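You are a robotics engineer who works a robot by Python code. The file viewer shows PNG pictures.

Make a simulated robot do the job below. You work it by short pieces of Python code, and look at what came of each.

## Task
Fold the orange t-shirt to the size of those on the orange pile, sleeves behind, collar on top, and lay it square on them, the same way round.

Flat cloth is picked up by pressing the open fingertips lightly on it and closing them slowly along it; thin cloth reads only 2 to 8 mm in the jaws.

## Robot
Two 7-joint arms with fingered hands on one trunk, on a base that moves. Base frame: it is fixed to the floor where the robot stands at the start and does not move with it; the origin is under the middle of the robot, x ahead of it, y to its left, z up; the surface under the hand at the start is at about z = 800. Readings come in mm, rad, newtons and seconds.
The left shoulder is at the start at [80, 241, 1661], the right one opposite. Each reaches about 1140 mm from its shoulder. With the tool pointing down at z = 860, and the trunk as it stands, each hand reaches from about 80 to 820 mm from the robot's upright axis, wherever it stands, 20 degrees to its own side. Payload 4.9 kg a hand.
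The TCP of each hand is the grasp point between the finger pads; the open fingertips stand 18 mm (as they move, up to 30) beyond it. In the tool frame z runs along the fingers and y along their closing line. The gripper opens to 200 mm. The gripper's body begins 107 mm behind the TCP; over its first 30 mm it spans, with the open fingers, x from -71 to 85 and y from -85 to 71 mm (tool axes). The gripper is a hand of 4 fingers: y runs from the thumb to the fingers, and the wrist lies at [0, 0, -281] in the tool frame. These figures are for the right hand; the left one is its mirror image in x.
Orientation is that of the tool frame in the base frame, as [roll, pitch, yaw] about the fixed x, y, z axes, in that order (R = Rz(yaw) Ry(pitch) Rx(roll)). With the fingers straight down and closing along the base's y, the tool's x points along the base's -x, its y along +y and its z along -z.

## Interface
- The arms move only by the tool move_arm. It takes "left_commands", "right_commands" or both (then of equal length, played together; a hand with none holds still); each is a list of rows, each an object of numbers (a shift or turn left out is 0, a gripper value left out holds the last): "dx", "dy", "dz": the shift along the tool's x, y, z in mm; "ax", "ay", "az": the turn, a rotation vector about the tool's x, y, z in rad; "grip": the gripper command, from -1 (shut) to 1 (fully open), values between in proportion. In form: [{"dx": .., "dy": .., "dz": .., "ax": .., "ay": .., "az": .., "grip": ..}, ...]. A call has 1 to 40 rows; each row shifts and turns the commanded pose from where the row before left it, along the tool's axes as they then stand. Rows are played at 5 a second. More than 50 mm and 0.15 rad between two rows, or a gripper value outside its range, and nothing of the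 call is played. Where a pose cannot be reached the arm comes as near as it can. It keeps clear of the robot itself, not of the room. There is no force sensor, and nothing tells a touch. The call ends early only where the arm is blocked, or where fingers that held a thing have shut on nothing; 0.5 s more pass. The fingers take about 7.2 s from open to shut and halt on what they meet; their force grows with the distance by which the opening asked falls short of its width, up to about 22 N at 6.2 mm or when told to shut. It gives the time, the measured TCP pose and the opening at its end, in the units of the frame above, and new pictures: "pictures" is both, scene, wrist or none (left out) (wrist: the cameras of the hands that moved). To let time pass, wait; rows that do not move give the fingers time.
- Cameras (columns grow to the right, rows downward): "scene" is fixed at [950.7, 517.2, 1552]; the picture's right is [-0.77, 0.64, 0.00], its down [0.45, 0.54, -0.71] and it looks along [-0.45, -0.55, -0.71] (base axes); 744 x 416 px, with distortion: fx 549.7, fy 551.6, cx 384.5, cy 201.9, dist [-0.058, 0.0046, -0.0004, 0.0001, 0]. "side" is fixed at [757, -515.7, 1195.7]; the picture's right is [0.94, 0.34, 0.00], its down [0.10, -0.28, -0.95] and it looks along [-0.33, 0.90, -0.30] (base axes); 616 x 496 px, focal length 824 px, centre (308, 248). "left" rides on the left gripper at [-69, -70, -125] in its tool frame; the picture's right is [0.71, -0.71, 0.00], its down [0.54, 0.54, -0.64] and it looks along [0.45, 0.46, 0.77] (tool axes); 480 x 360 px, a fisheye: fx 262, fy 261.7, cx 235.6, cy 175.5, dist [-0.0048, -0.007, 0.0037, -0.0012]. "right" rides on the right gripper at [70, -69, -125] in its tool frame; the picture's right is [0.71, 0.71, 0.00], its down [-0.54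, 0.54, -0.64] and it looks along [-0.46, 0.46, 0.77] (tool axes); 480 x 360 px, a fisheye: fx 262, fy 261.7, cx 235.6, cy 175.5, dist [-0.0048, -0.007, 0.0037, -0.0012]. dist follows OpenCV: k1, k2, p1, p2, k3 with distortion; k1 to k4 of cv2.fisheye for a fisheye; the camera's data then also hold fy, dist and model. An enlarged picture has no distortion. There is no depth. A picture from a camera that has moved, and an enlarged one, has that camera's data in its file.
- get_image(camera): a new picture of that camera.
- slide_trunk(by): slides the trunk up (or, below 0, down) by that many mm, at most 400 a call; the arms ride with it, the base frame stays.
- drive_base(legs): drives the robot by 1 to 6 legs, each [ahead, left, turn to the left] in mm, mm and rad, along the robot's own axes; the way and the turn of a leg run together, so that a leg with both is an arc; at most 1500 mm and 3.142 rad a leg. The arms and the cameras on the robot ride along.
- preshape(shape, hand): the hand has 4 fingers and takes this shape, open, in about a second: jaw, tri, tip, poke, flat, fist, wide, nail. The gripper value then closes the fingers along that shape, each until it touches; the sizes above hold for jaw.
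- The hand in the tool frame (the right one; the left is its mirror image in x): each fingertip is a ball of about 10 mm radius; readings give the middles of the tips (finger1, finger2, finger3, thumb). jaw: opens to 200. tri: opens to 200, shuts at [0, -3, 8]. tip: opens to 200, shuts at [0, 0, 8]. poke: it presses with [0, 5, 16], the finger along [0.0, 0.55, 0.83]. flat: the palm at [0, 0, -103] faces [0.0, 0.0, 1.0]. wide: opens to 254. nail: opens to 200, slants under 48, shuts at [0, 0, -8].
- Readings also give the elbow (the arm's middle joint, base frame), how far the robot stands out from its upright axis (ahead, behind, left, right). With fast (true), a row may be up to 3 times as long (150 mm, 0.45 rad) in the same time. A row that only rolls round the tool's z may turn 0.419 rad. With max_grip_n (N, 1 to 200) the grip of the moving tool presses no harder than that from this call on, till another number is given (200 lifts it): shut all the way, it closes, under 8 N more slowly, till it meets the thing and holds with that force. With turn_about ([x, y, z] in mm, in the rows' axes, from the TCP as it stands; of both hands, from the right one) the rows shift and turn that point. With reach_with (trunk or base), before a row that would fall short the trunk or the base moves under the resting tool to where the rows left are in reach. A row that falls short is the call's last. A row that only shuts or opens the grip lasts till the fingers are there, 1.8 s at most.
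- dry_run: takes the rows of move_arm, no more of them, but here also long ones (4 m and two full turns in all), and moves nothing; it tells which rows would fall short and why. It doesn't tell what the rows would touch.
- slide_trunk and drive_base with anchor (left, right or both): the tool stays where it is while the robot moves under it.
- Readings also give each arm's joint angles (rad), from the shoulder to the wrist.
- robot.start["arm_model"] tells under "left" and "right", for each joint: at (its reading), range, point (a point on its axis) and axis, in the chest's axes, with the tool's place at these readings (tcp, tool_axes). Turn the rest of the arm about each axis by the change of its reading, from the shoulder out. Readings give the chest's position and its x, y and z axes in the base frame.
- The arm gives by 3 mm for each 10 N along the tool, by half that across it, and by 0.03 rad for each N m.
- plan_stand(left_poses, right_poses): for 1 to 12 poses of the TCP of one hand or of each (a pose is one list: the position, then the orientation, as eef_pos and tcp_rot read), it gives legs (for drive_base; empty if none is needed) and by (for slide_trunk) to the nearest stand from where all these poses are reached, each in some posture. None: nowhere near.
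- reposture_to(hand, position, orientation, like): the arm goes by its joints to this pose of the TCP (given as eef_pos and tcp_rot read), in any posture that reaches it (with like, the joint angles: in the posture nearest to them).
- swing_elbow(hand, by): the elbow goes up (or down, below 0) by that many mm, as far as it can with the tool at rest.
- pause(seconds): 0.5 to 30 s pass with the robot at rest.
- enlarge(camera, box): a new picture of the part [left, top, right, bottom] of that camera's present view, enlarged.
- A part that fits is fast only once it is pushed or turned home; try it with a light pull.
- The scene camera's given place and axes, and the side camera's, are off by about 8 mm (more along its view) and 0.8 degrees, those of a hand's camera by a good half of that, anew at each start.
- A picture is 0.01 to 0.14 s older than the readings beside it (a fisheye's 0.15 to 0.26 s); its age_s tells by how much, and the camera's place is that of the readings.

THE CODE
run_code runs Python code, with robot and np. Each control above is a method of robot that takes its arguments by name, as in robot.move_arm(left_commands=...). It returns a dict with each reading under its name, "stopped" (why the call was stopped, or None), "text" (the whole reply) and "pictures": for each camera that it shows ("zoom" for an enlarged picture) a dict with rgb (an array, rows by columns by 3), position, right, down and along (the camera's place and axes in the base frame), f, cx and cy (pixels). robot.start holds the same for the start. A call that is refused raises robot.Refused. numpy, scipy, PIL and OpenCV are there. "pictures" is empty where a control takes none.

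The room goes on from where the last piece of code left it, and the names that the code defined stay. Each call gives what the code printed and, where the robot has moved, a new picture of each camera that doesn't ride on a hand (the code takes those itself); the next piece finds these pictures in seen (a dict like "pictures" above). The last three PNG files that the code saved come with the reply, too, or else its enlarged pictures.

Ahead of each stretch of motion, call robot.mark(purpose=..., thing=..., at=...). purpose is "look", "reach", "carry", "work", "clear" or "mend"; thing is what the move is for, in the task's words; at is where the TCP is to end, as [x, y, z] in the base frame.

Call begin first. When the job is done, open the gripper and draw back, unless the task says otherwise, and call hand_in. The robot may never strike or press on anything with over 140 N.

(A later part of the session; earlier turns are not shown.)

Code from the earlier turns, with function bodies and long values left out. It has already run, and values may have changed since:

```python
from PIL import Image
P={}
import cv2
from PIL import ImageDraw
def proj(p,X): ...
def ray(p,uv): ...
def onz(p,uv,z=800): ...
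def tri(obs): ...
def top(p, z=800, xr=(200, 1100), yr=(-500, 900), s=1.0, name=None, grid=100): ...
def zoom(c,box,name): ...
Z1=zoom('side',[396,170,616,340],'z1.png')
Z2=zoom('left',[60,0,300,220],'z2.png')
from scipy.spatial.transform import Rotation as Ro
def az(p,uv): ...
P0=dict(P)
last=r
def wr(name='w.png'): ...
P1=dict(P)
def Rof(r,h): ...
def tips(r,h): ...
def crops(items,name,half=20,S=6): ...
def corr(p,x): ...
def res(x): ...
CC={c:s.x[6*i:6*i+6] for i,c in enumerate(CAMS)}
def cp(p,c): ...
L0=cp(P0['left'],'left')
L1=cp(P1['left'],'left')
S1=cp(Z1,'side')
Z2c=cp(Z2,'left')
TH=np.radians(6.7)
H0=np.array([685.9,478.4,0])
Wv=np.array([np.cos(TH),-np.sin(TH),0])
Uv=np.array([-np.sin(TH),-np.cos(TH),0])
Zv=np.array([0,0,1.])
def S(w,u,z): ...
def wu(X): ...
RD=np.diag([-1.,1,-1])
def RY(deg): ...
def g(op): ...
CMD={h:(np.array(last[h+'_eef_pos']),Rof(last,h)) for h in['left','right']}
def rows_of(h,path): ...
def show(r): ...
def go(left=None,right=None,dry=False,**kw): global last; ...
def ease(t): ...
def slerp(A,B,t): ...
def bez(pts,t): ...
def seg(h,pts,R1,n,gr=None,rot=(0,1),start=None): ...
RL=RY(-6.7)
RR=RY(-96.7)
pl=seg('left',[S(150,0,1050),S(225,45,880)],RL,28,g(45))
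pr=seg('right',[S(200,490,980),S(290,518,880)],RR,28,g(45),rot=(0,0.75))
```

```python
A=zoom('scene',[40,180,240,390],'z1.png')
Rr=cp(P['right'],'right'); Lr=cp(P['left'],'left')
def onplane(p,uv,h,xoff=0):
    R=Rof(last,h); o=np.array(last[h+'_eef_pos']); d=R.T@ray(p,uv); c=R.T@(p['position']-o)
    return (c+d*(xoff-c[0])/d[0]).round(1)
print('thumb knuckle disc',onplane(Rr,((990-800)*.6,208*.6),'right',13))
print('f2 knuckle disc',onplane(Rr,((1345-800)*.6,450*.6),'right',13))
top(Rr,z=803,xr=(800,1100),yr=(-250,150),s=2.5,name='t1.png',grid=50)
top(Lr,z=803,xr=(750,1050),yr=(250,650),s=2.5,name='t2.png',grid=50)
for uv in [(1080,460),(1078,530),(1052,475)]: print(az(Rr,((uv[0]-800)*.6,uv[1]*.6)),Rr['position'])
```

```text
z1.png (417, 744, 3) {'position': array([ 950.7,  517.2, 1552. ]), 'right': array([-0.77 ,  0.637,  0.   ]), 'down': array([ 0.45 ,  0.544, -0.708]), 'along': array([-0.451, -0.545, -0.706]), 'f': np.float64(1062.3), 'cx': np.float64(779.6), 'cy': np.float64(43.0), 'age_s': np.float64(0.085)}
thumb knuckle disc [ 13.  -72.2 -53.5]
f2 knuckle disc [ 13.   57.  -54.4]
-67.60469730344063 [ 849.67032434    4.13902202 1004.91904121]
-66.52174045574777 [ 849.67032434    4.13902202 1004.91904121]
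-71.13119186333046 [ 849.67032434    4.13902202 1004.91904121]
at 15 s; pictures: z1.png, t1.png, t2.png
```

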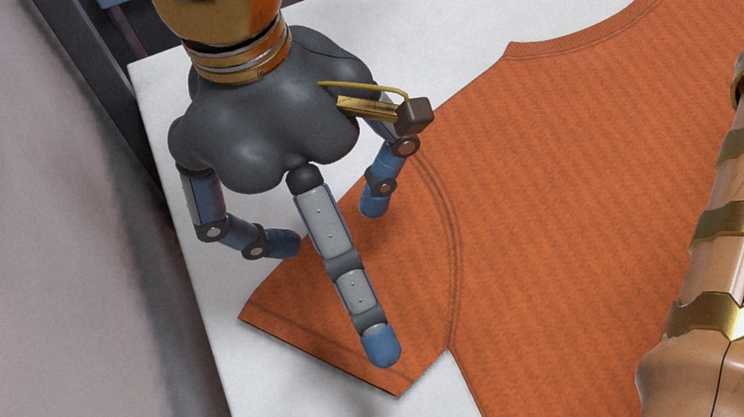

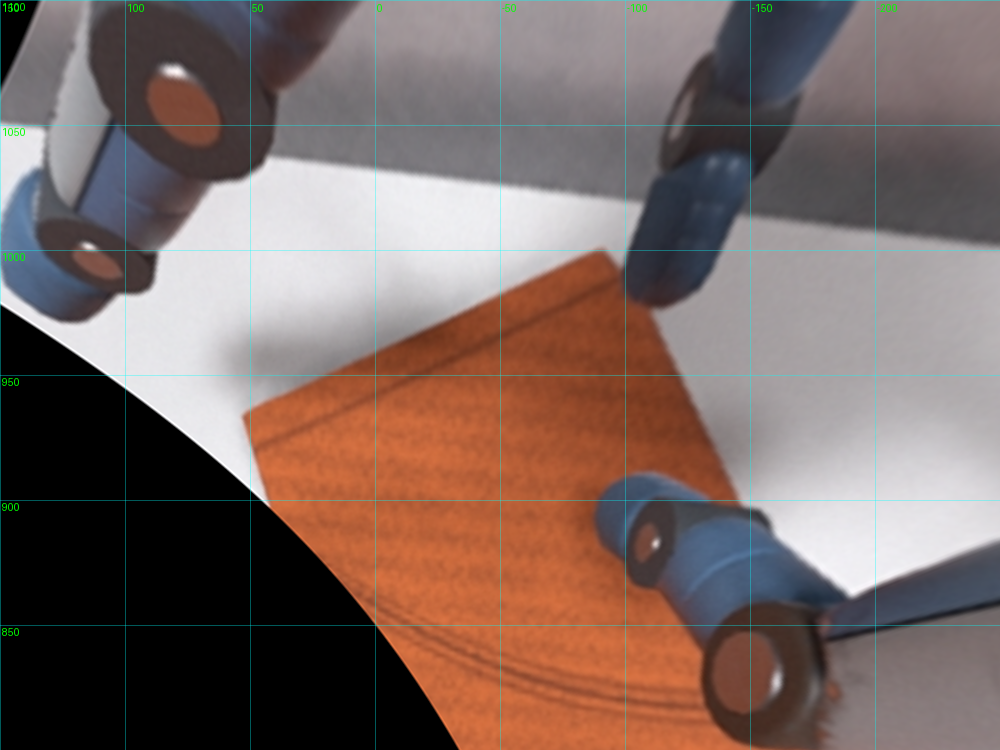

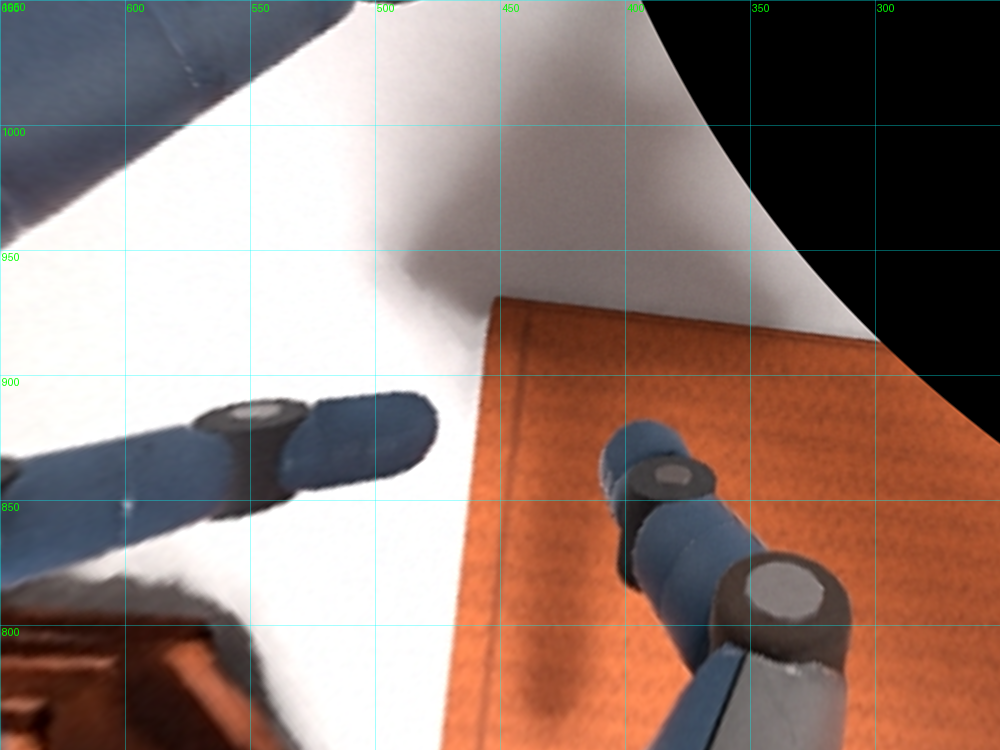

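```python
pl=seg('left',[S(231,46,850),S(231,46,824)],RL,5); pr=seg('right',[S(315,518,860),S(315,518,824)],RR,5)
go(pl,pr)
go([(S(231,46,818),RL,None)],[(S(315,518,818),RR,None)]); wr()
```

```text
t 16.4 stopped None
left [909.3 405.3 825.2] wu [230.4  46.5] err [-0.7 -0.5  1.2] [ 0.1  0.2 -0.1] open 45.1 tips [-0.3, 32.5, 7.2] [0.0, -32.6, 7.8] tipz [827.9 808.1 828.5 807.3] 
   q [-0.588, 1.131, 1.599, 1.121, -1.18, -1.358, 0.869] elb [549.0, 217.0, 1212.0]
right [936.9 -73.4 824.5] wu [313.7 518.7] err [-1.4 -0.6  0.5] [ 0.3 -0.   0.2] open 44.4 tips [0.2, 30.9, 7.7] [0.5, -31.7, 8.2] tipz [827.  806.8 825.2 806.3] 
   q [0.496, 1.019, -1.318, 0.99, 0.979, -1.454, 0.571] elb [549.0, -223.0, 1178.0]
t 16.9 stopped None
left [909.3 405.1 820.6] wu [230.4  46.7] err [-0.7 -0.7  2.6] [ 0.1  0.2 -0.1] open 45.1 tips [-0.3, 32.5, 7.2] [0.0, -32.6, 7.8] tipz [823.3 803.5 823.9 802.7] 
   q [-0.583, 1.124, 1.599, 1.107, -1.176, -1.353, 0.876] elb [549.0, 220.0, 1210.0]
right [936.8 -73.1 820.6] wu [313.5 518.5] err [-1.5 -0.3  2.6] [ 0.3 -0.1  0.2] open 44.8 tips [0.2, 30.9, 7.7] [0.5, -31.7, 8.2] tipz [823.1 803.  821.3 802.4] 
   q [0.49, 1.016, -1.316, 0.979, 0.976, -1.445, 0.567] elb [549.0, -221.0, 1177.0]
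at 17 s; pictures: scene, side, w.png
```

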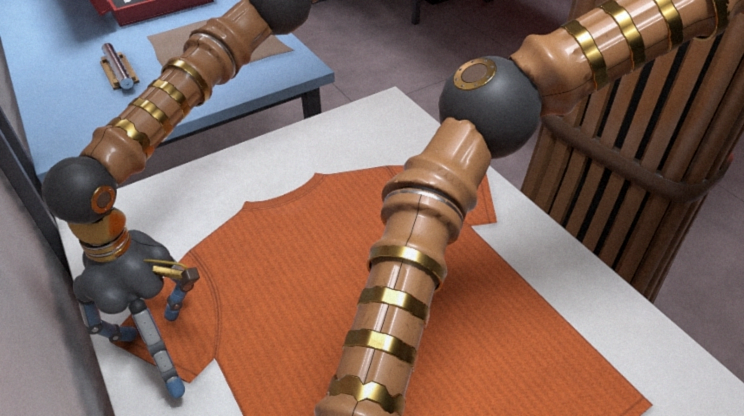

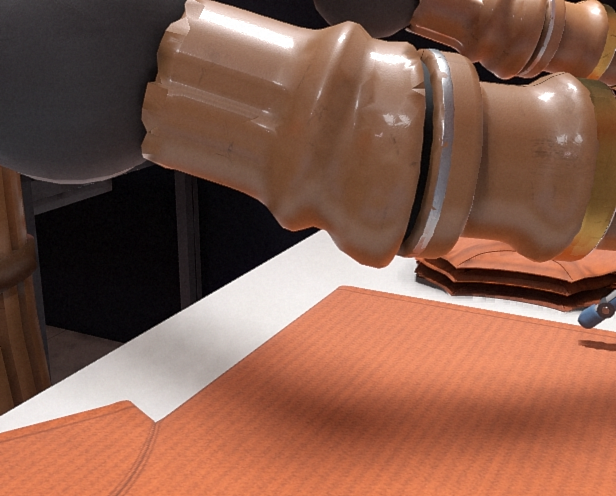

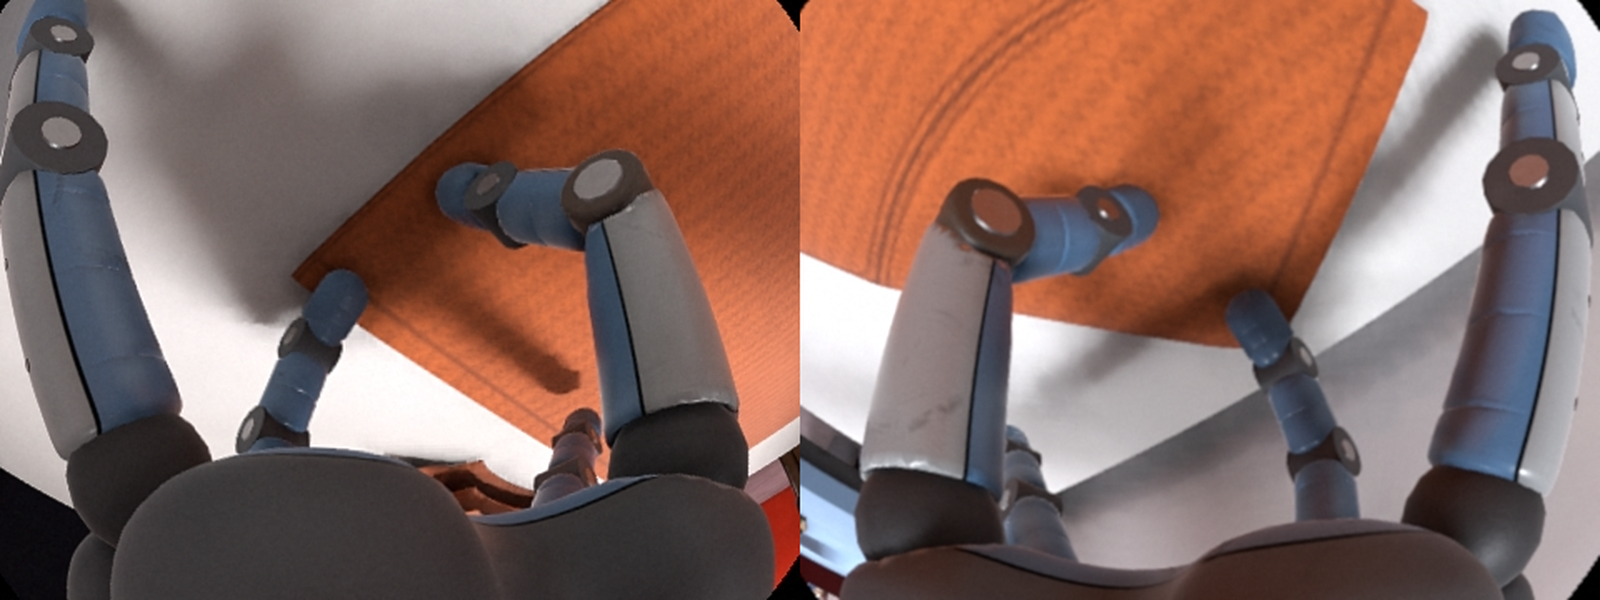

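```python
robot.mark(purpose='work',thing='pinch the far sleeve and far hem corner of the t-shirt',at=S(296,518,818).tolist())
def lin(h,q,n,gr=None,R=None,start=None):
    p0,R0=start or CMD[h]; R=R0 if R is None else R
    return [(p0+(np.asarray(q)-p0)*i/n,slerp(R0,R,i/n),gr) for i in range(1,n+1)]
def hold(path,n): return path+[path[-1]]*n
go(hold(lin('left',S(231,65,817.5),8,-1),2),hold(lin('right',S(296,518,817.5),8,-1),2)); wr()
```

```text
t 19.4 stopped None
left [907.2 385.8 822.6] wu [230.6  66.1] err [-0.5 -1.1  5.1] [ 0.2  0.2 -0.1] open 0.0 tips [0.1, 13.6, 9.5] [-0.2, -5.6, 10.6] tipz [819.5 803.1 820.3 802. ] 
   q [-0.613, 1.122, 1.597, 1.114, -1.175, -1.354, 0.901] elb [542.0, 209.0, 1209.0]
right [918.8 -71.3 821.4] wu [295.4 518.8] err [-0.6 -0.7  3.9] [ 0.2 -0.4  0.2] open 0.0 tips [-0.4, 10.7, 9.1] [0.3, -8.8, 8.8] tipz [818.7 802.4 814.9 802.6] 
   q [0.543, 1.0, -1.354, 1.072, 0.972, -1.461, 0.613] elb [538.0, -237.0, 1170.0]
at 20 s; pictures: scene, side, w.png
```

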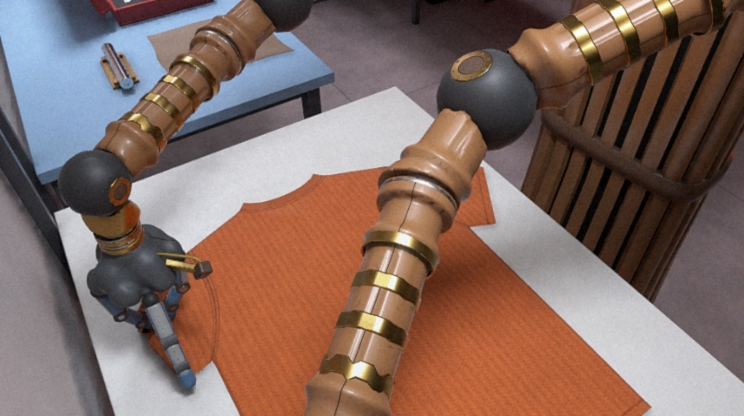

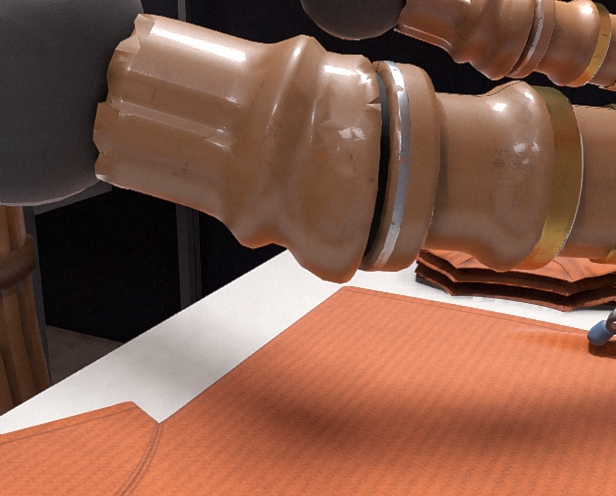

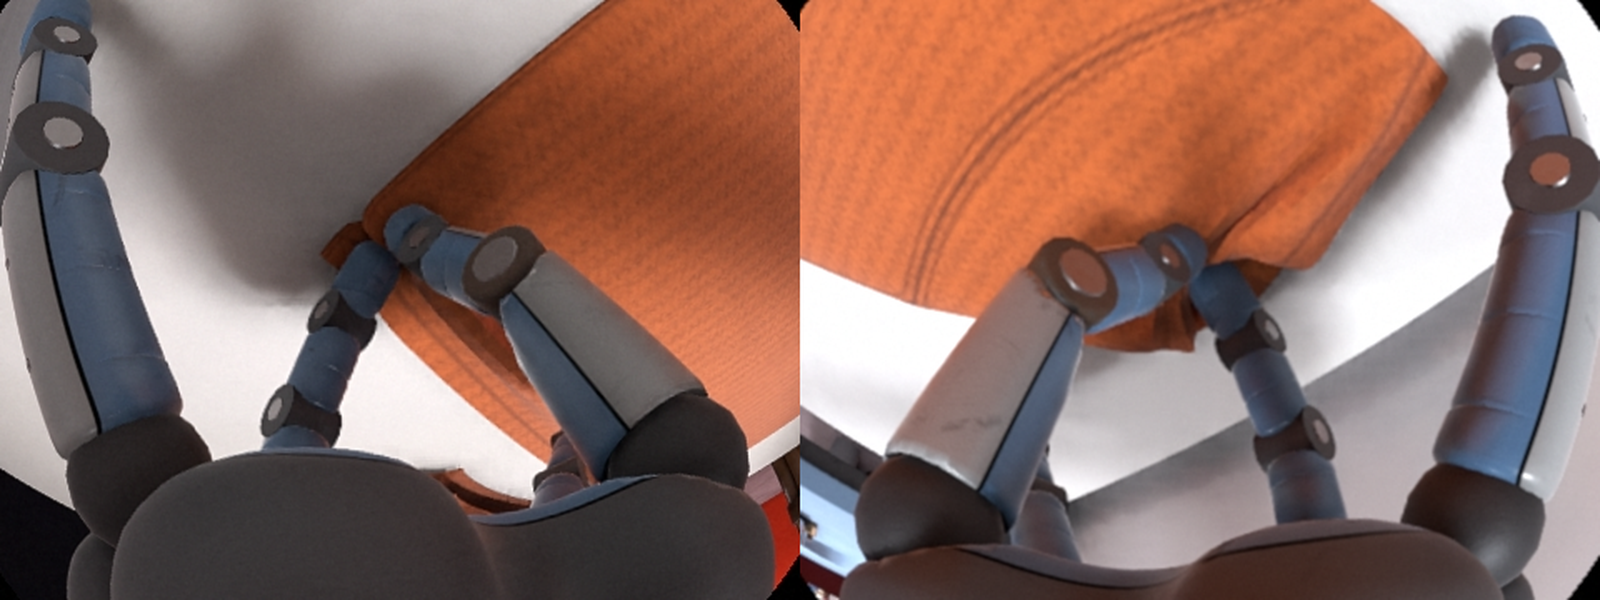

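```python
def topS(p,z=803,wr_=(-420,420),ur=(-100,780),s=1.3,name='t.png',grid=50,lines=()):
    # shirt frame: up = +w, right = +u
    ws=np.arange(wr_[1],wr_[0],-1/s); us=np.arange(ur[0],ur[1],1/s); U_,W_=np.meshgrid(us,ws)
    X=H0+W_[...,None]*Wv+U_[...,None]*Uv+z*Zv; uv=proj(p,X).astype(np.float32)
    im=cv2.remap(p['rgb'],uv[...,0],uv[...,1],cv2.INTER_CUBIC); I=Image.fromarray(im); D=ImageDraw.Draw(I,'RGBA')
    for w in range(int(np.ceil(wr_[0]/grid))*grid,wr_[1]+1,grid):
        v=(wr_[1]-w)*s; D.line([(0,v),(I.width,v)],fill=(0,255,255,70)); D.text((2,v+1),str(w),fill=(0,200,0))
    for u in range(int(np.ceil(ur[0]/grid))*grid,ur[1]+1,grid):
        x=(u-ur[0])*s; D.line([(x,0),(x,I.height)],fill=(0,255,255,70)); D.text((x+2,2),str(u),fill=(0,200,0))
    for w in lines: v=(wr_[1]-w)*s; D.line([(0,v),(I.width,v)],fill=(255,255,0,160))
    if name: I.save(name)
    return I
def pic(c): return cp(robot.get_image(camera=c)['pictures'][c],c)
robot.mark(purpose='work',thing='fold the far side of the t-shirt onto its back',at=S(-10,518,830).tolist())
pl=seg('left',[S(222,65,850),S(150,65,895)],RL,9); pr=seg('right',[S(280,518,865),S(155,518,945)],RR,9)
go(pl,pr); wr(); topS(pic('scene'),lines=(137,-137));
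```

```text
t 22.0 stopped None
left [826.5 395.4 896.4] wu [149.3  66. ] err [-0.8 -0.9  1.4] [ 0.1 -0.1 -0.1] open 0.0 tips [0.5, 15.0, 10.7] [-0.4, -5.0, 9.0] tipz [880.9 875.7 882.6 877.4] 
   q [-0.817, 1.164, 1.639, 1.562, -1.159, -1.501, 0.677] elb [500.0, 136.0, 1224.0]
right [777.4 -54.6 945.7] wu [153.1 518.7] err [-2.  -0.5  0.7] [ 0.2 -0.4  0.2] open 0.0 tips [-0.4, 10.7, 9.1] [0.3, -8.8, 8.8] tipz [930.7 926.7 932.7 926.9] 
   q [0.85, 0.983, -1.44, 1.782, 1.004, -1.787, 0.941] elb [469.0, -330.0, 1160.0]
at 23 s; pictures: scene, side, w.png, t.png
```

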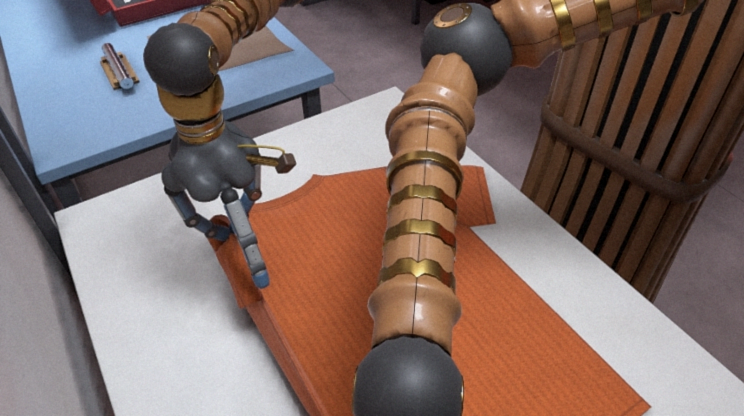

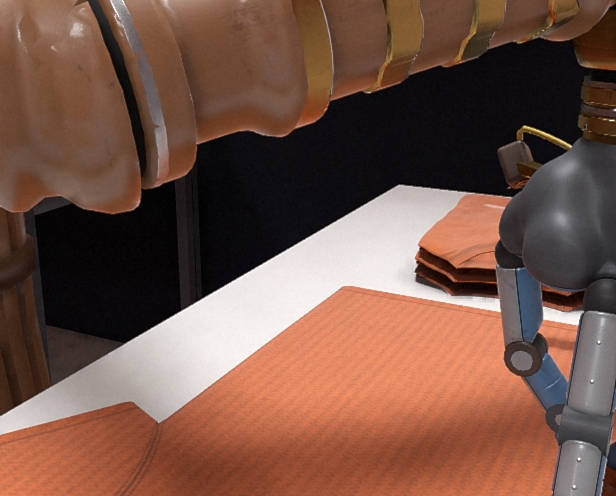

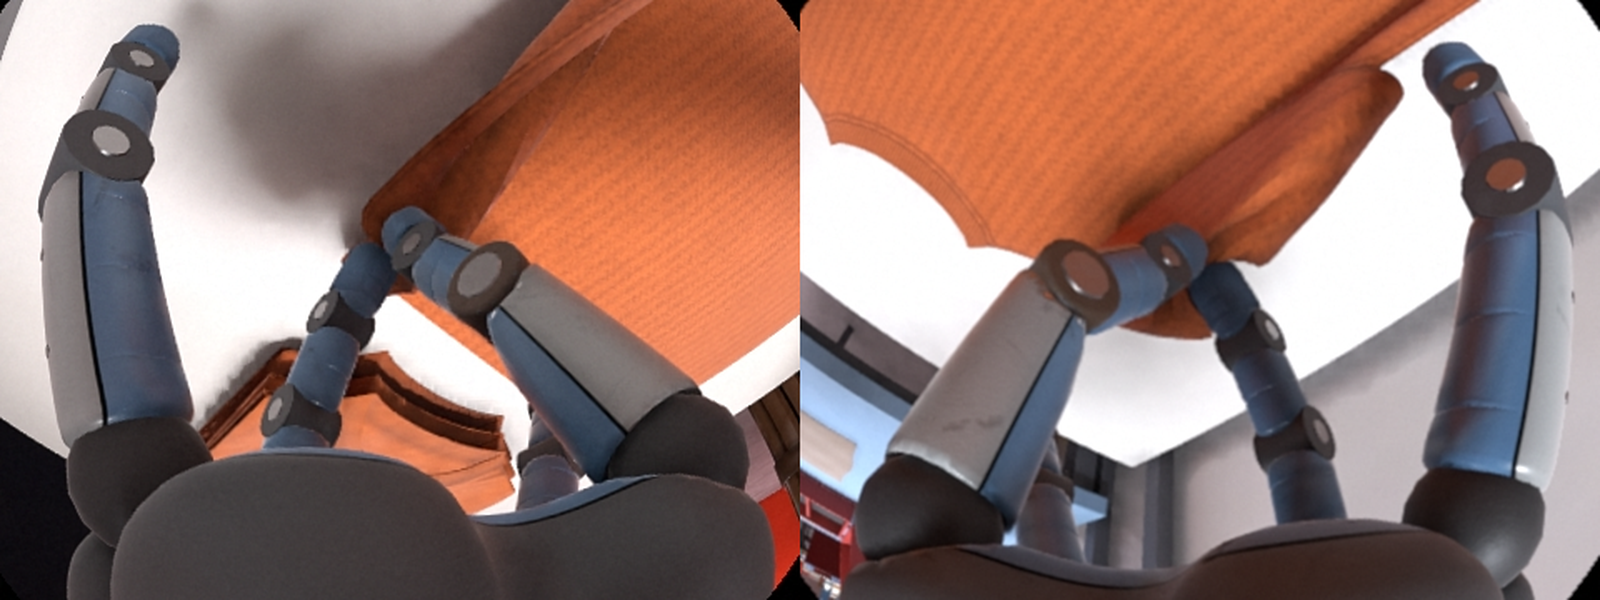

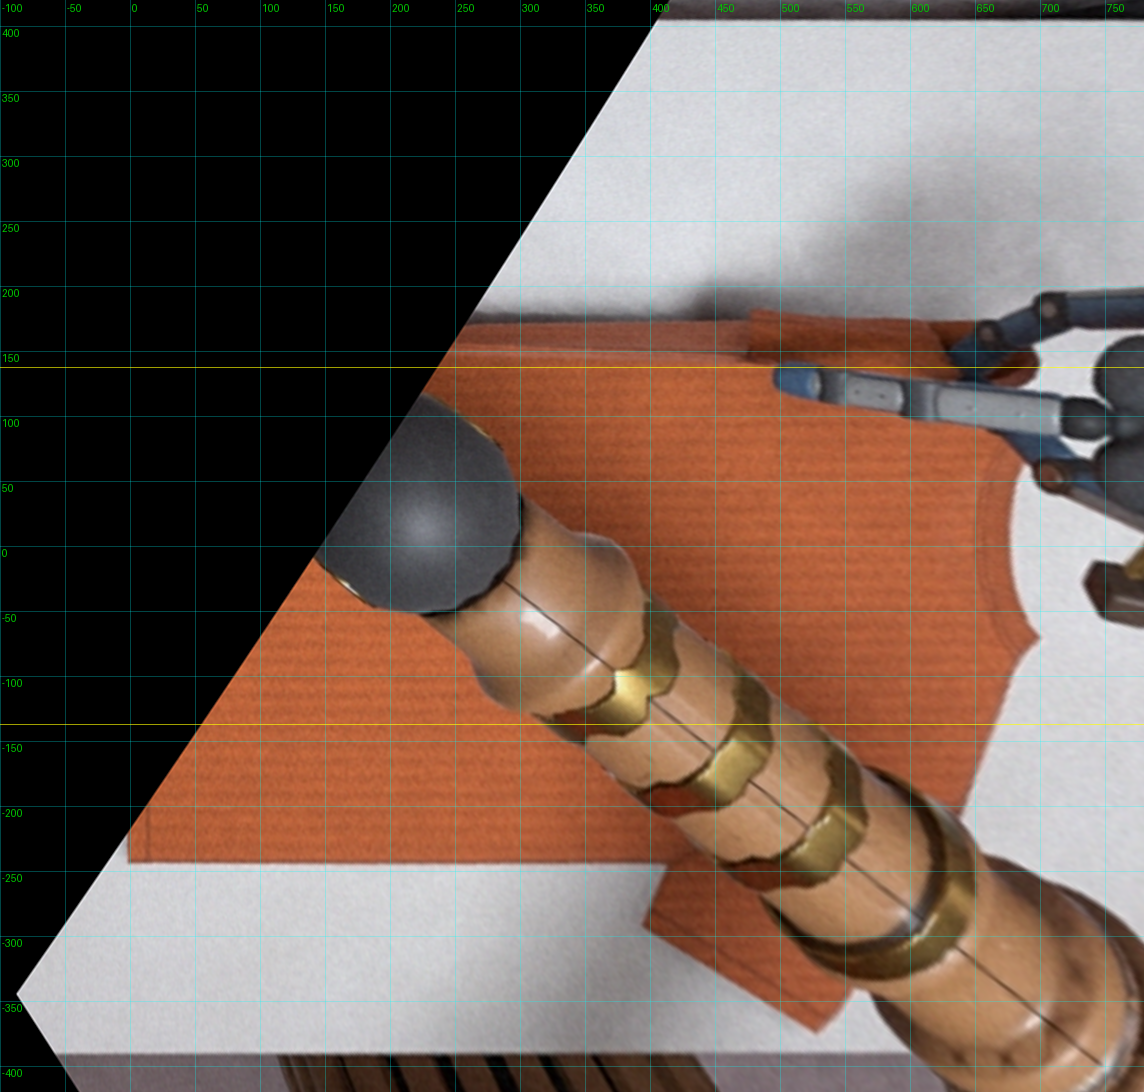

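```python
print(last['left_fingertips'],last['right_fingertips'])
pl=seg('left',[S(85,65,895),S(56,65,836)],RL,10); pr=seg('right',[S(50,518,945),S(-8,518,836)],RR,10)
go(pl,pr); print(last['left_fingertips'],last['right_fingertips']); wr(); topS(pic('scene'),lines=(141,-133));
```

```text
[[-115.0, 0.1, 5.7], [0.5, 15.0, 10.7], [122.9, -0.3, 3.6], [-0.4, -5.0, 9.0]] [[115.1, -0.1, 5.6], [-0.4, 10.7, 9.1], [-127.0, 0.3, 2.4], [0.3, -8.8, 8.8]]
t 25.1 stopped None
left [733.3 406.5 837. ] wu [55.5 65.9] err [-0.6 -0.8  1. ] [ 0.1 -0.  -0.1] open 0.0 tips [0.5, 15.0, 10.7] [-0.4, -5.0, 9.0] tipz [821.3 816.3 823.4 818. ] 
   q [-0.96, 1.075, 1.798, 1.77, -1.035, -1.468, 0.555] elb [446.0, 111.0, 1182.0]
right [615.6 -35.1 836.9] wu [ -9.9 518.2] err [-1.9  0.   0.9] [ 0.3 -0.1  0.2] open 0.0 tips [-0.4, 10.7, 9.1] [0.3, -8.8, 8.8] tipz [821.9 817.8 823.9 818.1] 
   q [1.141, 0.911, -1.904, 2.077, 0.841, -1.637, 1.14] elb [370.0, -372.0, 1118.0]
[[-115.0, 0.1, 5.7], [0.5, 15.0, 10.7], [122.9, -0.3, 3.6], [-0.4, -5.0, 9.0]] [[115.1, -0.1, 5.6], [-0.4, 10.7, 9.1], [-127.0, 0.3, 2.4], [0.3, -8.8, 8.8]]
at 25 s; pictures: scene, side, w.png, t.png
```

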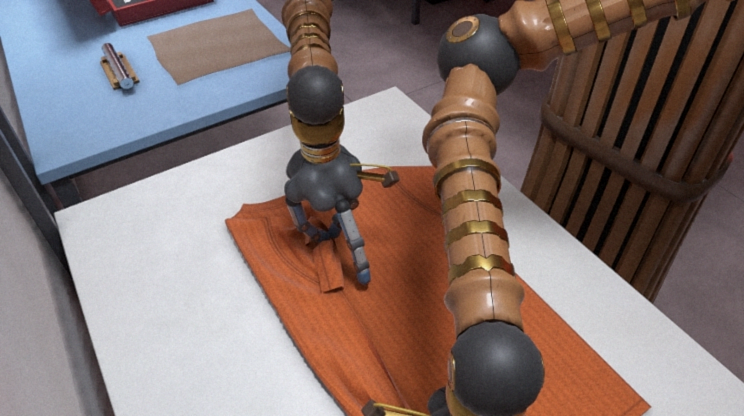

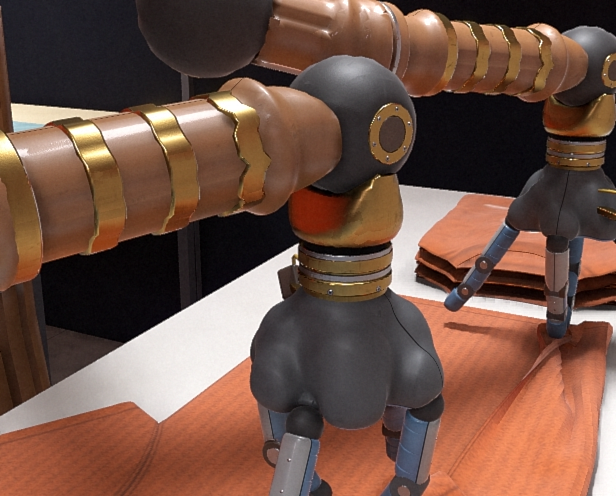

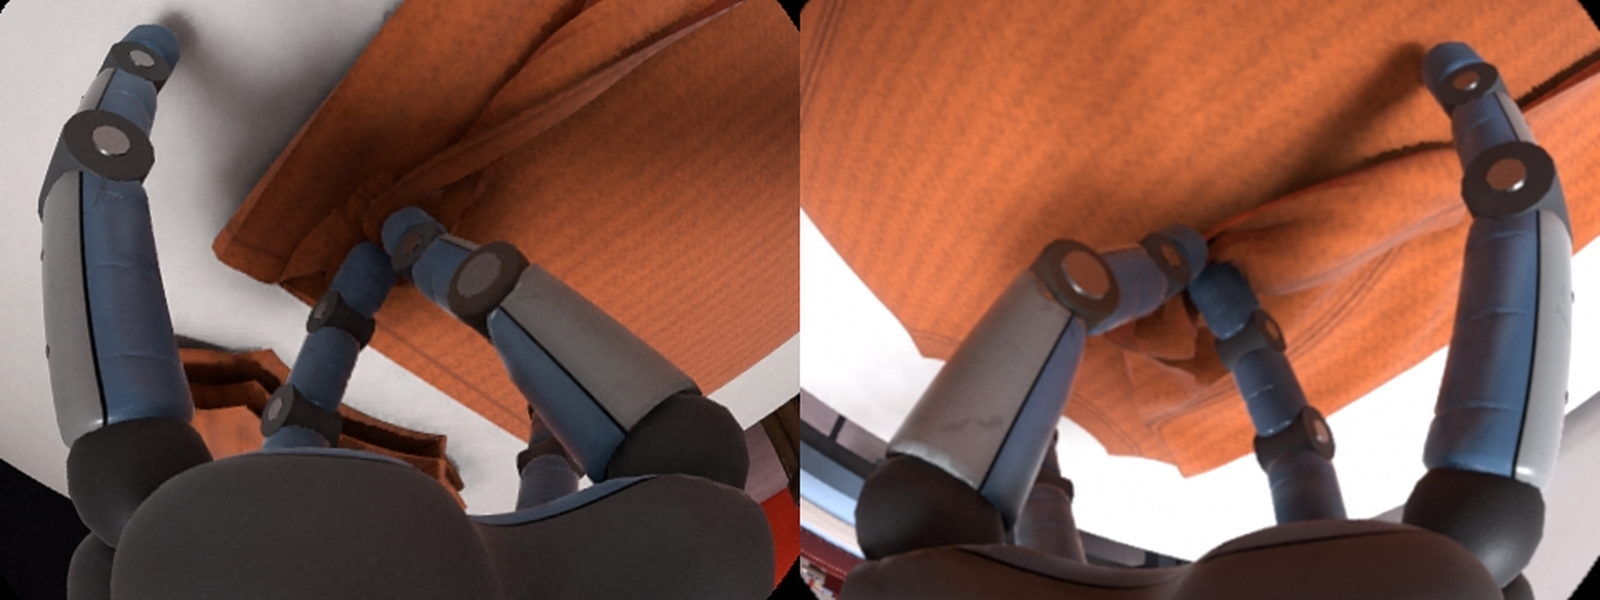

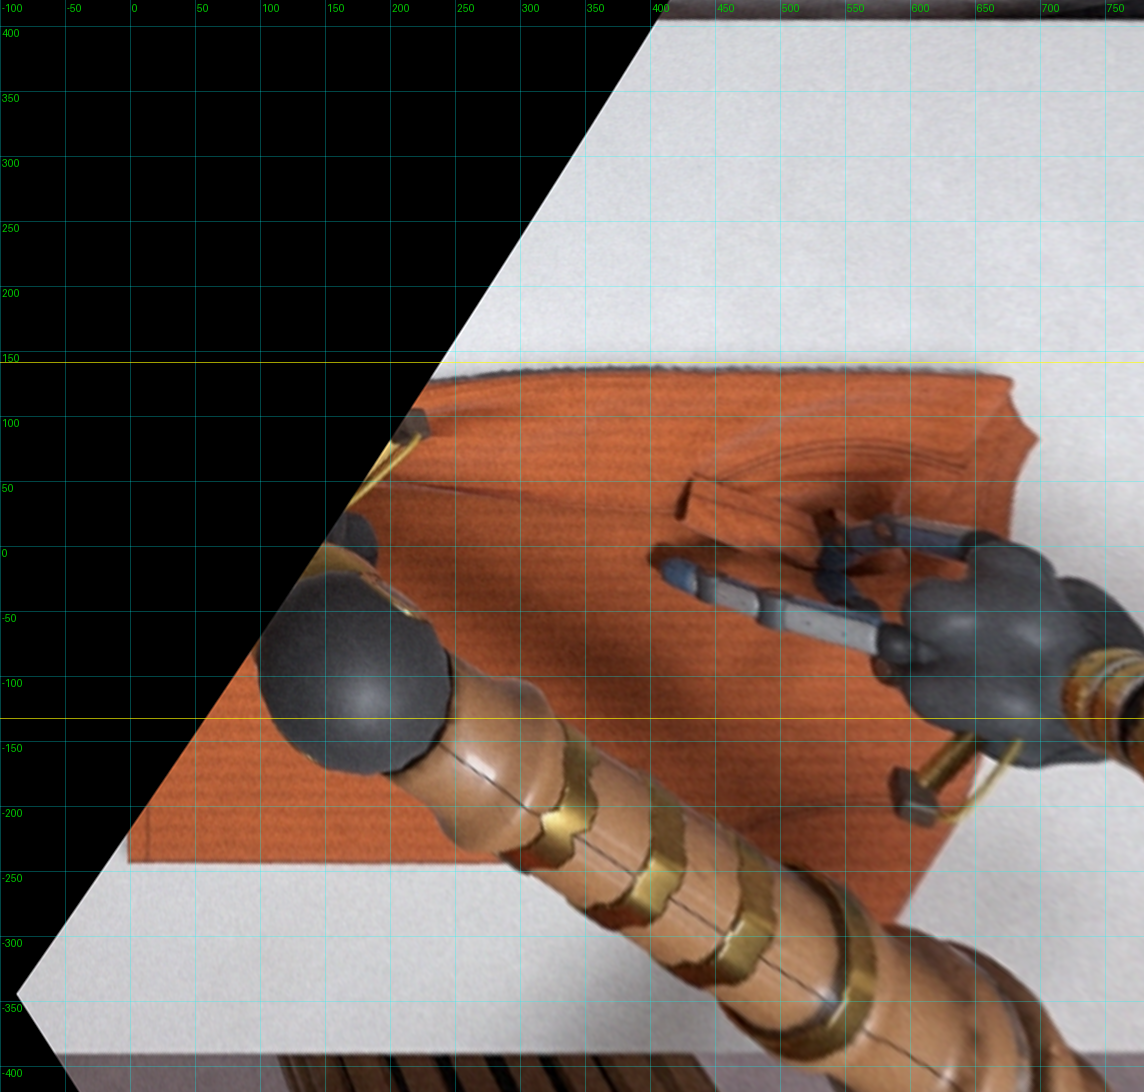

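```python
A=zoom('scene',[210,170,430,330],'z1.png')
B=zoom('side',[436,280,616,450],'z2.png')
topS(cp(P['left'],'left'),z=808,wr_=(-150,250),ur=(-80,300),s=2.5,name='t1.png',lines=(141,));
```

```text
z1.png (417, 744, 3) {'position': array([ 950.7,  517.2, 1552. ]), 'right': array([-0.77 ,  0.637,  0.   ]), 'down': array([ 0.45 ,  0.544, -0.708]), 'along': array([-0.451, -0.545, -0.706]), 'f': np.float64(1424.6), 'cx': np.float64(541.1), 'cy': np.float64(82.8), 'age_s': np.float64(0.066)}
z2.png (496, 616, 3) {'position': array([ 757. , -515.7, 1195.7]), 'right': array([0.94 , 0.342, 0.   ]), 'down': array([ 0.104, -0.284, -0.953]), 'along': array([-0.326,  0.896, -0.302]), 'f': np.float64(2405.0), 'cx': np.float64(-282.6), 'cy': np.float64(-93.4), 'age_s': np.float64(0.097)}
at 25 s; pictures: z1.png, z2.png, t1.png
```

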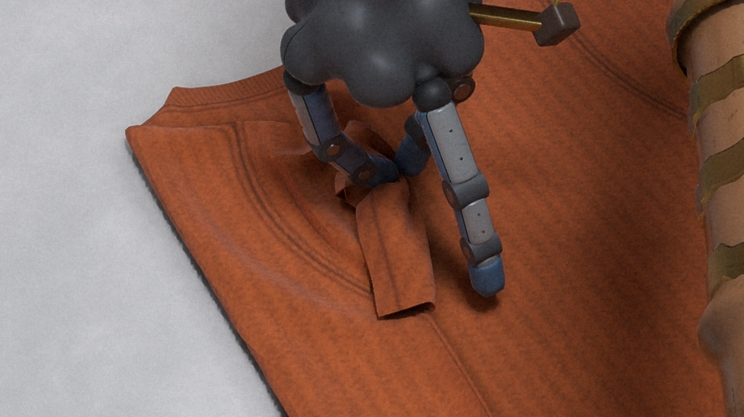

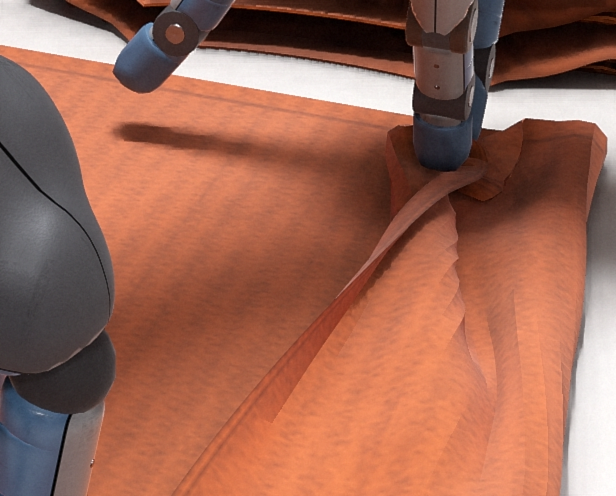

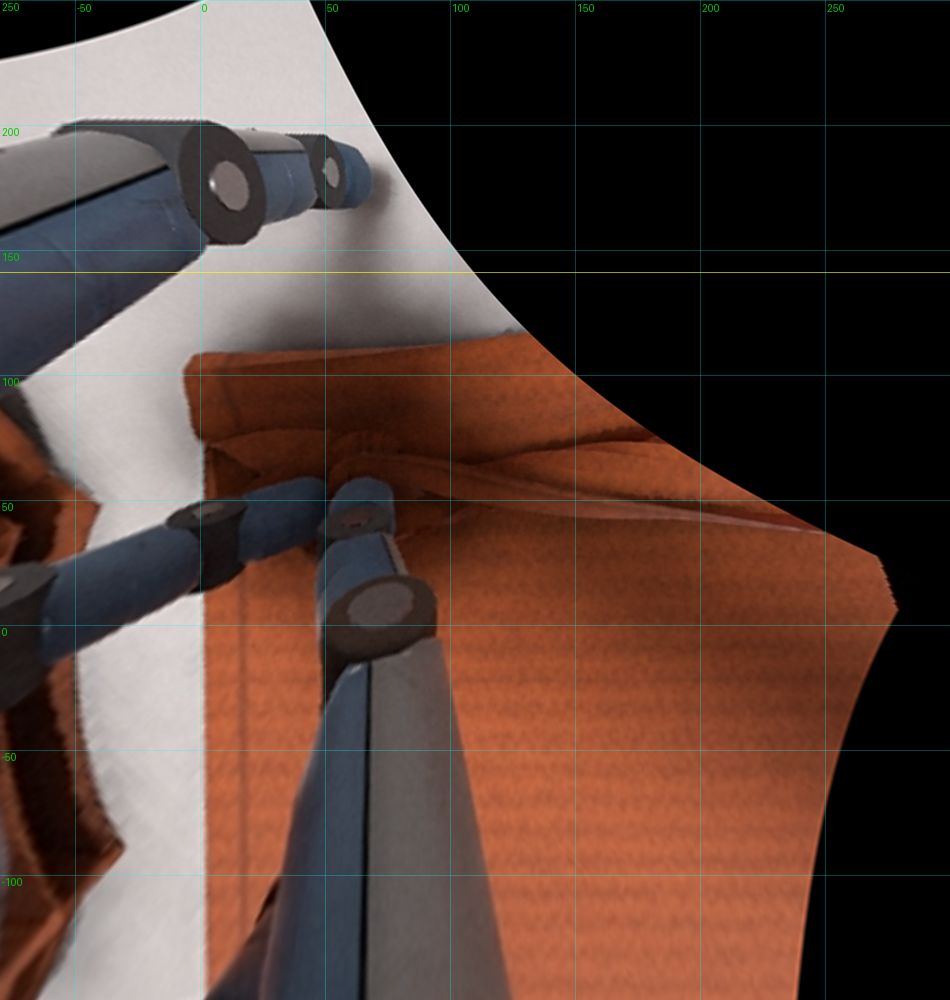

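```python
def tilt(R,axis,deg): return Ro.from_rotvec(np.radians(deg)*np.asarray(axis)).as_matrix()@R
RLt=tilt(RL,Uv,28); print('tool z',RLt[:,2].round(2))
robot.mark(purpose='mend',thing='far fold of the t-shirt at the hem',at=S(104,65,878).tolist())
pl=seg('left',[S(95,65,880),S(140,65,890)],tilt(RL,Uv,18),7)
pl+=seg('left',[S(104,65,878)],RLt,5,start=pl[-1][:2])
pr=seg('right',[S(15,518,865),S(35,518,872)],RR,7)
pr+=seg('right',[S(4,518,836)],RR,5,start=pr[-1][:2])
assert RLt[:,2]@Wv>0
go(pl,pr); wr(); B=zoom('side',[436,250,616,450],'z2.png')
topS(cp(P['left'],'left'),z=806,wr_=(-150,250),ur=(-80,300),s=2.5,name='t1.png',lines=(141,));
```

```text
tool z [ 0.47 -0.05 -0.88]
t 28.2 stopped None
left [781.  401.2 879.7] wu [103.5  65.6] err [-0.6 -0.5  1.7] [ 0.   0.1 -0.2] open 0.0 tips [0.5, 15.0, 10.7] [-0.7, -5.3, 10.7] tipz [918.5 860.  809.  860.6] 
   q [-1.084, 1.063, 1.902, 2.005, -0.515, -1.33, 0.356] elb [404.0, 85.0, 1175.0]
right [627.9 -36.3 837.2] wu [  2.4 518. ] err [-1.5  0.2  1.2] [ 0.3 -0.1  0.2] open 0.0 tips [-0.4, 10.7, 9.1] [0.3, -8.8, 8.8] tipz [822.2 818.1 824.2 818.4] 
   q [1.119, 0.916, -1.883, 2.047, 0.855, -1.627, 1.126] elb [378.0, -370.0, 1122.0]
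z2.png (496, 616, 3) {'position': array([ 757. , -515.7, 1195.7]), 'right': array([0.94 , 0.342, 0.   ]), 'down': array([ 0.104, -0.284, -0.953]), 'along': array([-0.326,  0.896, -0.302]), 'f': np.float64(2044.2), 'cx': np.float64(-147.8), 'cy': np.float64(-5.0), 'age_s': np.float64(0.075)}
at 28 s; pictures: scene, side, w.png, z2.png, t1.png
```

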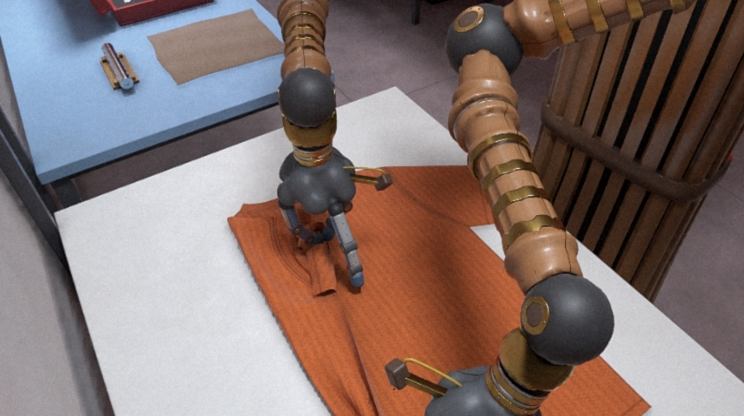

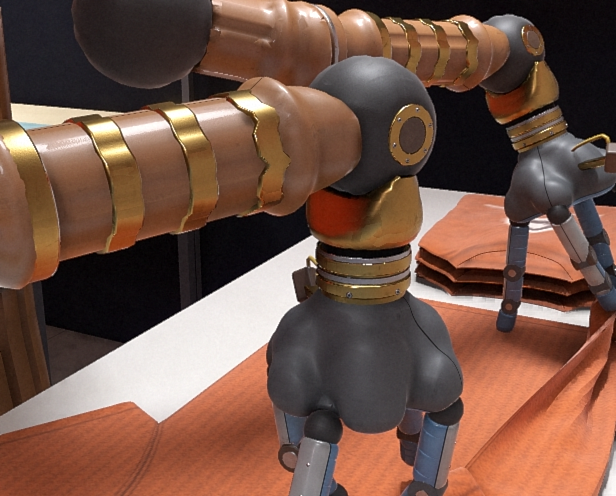

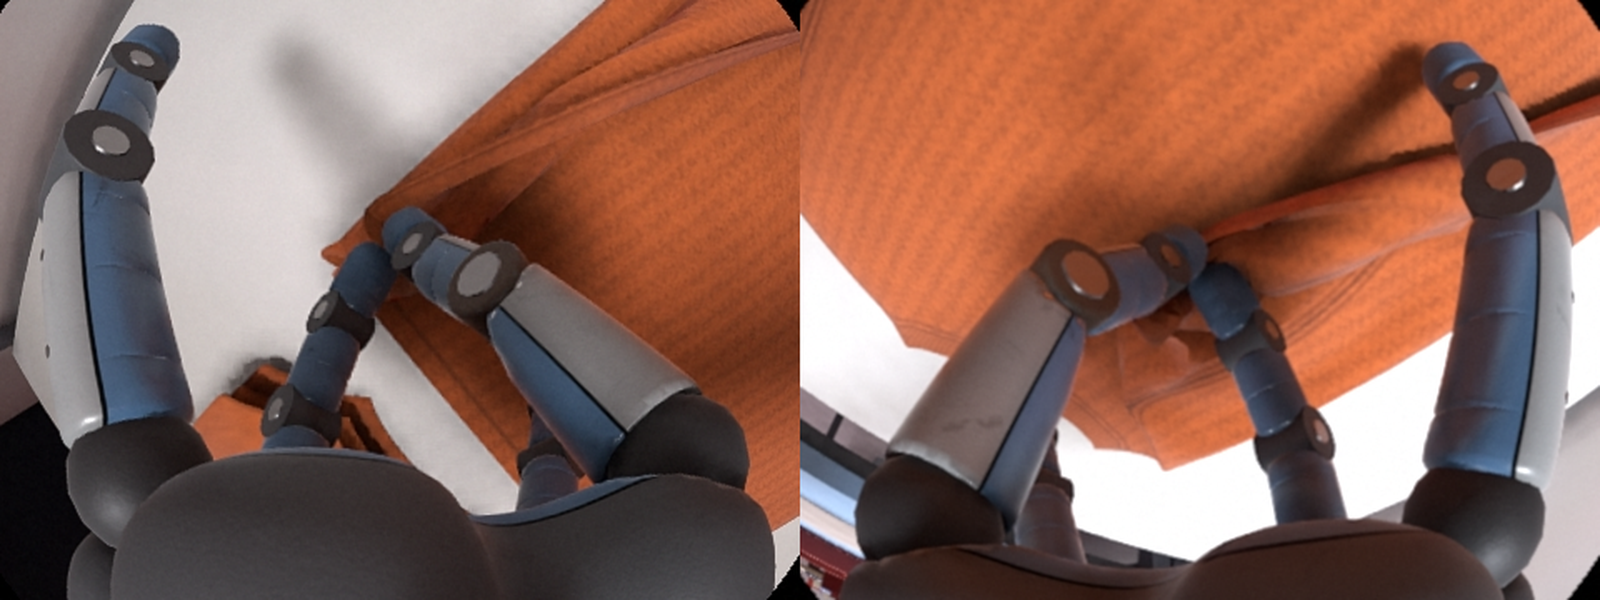

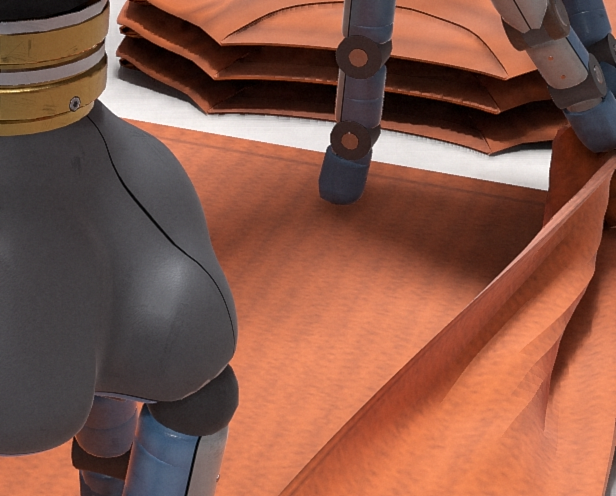

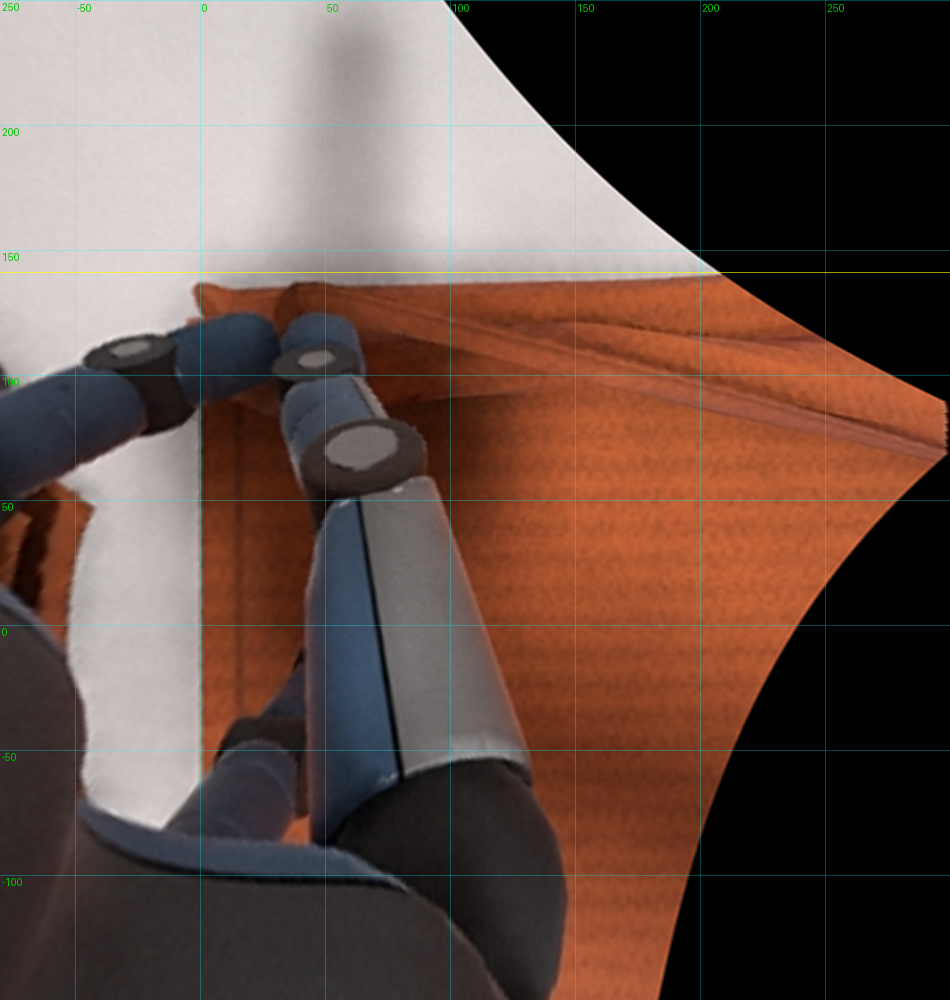

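```python
robot.mark(purpose='clear',thing='far side of the t-shirt',at=S(-10,518,836).tolist())
go(lin('left',S(92,65,878),6,g(32)),lin('right',S(-12,518,836),6,g(32))); wr(); B=zoom('side',[436,250,616,450],'z2.png')
A=zoom('scene',[210,170,430,330],'z1.png')
```

```text
t 30.0 stopped None
left [768.8 402.2 878.6] wu [91.2 66. ] err [-0.9 -0.9  0.6] [ 0.   0.1 -0.2] open 33.6 tips [0.1, 27.0, 7.9] [-0.2, -26.3, 8.2] tipz [949.  861.6 810.7 861.4] 
   q [-1.103, 1.059, 1.92, 2.033, -0.501, -1.34, 0.346] elb [397.0, 82.0, 1172.0]
right [612.  -34.7 837.3] wu [-13.5 518.2] err [-1.5 -0.   1.3] [ 0.3 -0.1  0.3] open 31.5 tips [0.3, 25.1, 8.7] [0.4, -25.7, 8.3] tipz [841.4 818.6 839.1 819. ] 
   q [1.145, 0.911, -1.913, 2.084, 0.84, -1.635, 1.145] elb [369.0, -373.0, 1119.0]
z2.png (496, 616, 3) {'position': array([ 757. , -515.7, 1195.7]), 'right': array([0.94 , 0.342, 0.   ]), 'down': array([ 0.104, -0.284, -0.953]), 'along': array([-0.326,  0.896, -0.302]), 'f': np.float64(2044.2), 'cx': np.float64(-147.8), 'cy': np.float64(-5.0), 'age_s': np.float64(0.099)}
z1.png (417, 744, 3) {'position': array([ 950.7,  517.2, 1552. ]), 'right': array([-0.77 ,  0.637,  0.   ]), 'down': array([ 0.45 ,  0.544, -0.708]), 'along': array([-0.451, -0.545, -0.706]), 'f': np.float64(1424.6), 'cx': np.float64(541.1), 'cy': np.float64(82.8), 'age_s': np.float64(0.069)}
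at 30 s; pictures: scene, side, w.png, z2.png, z1.png
```

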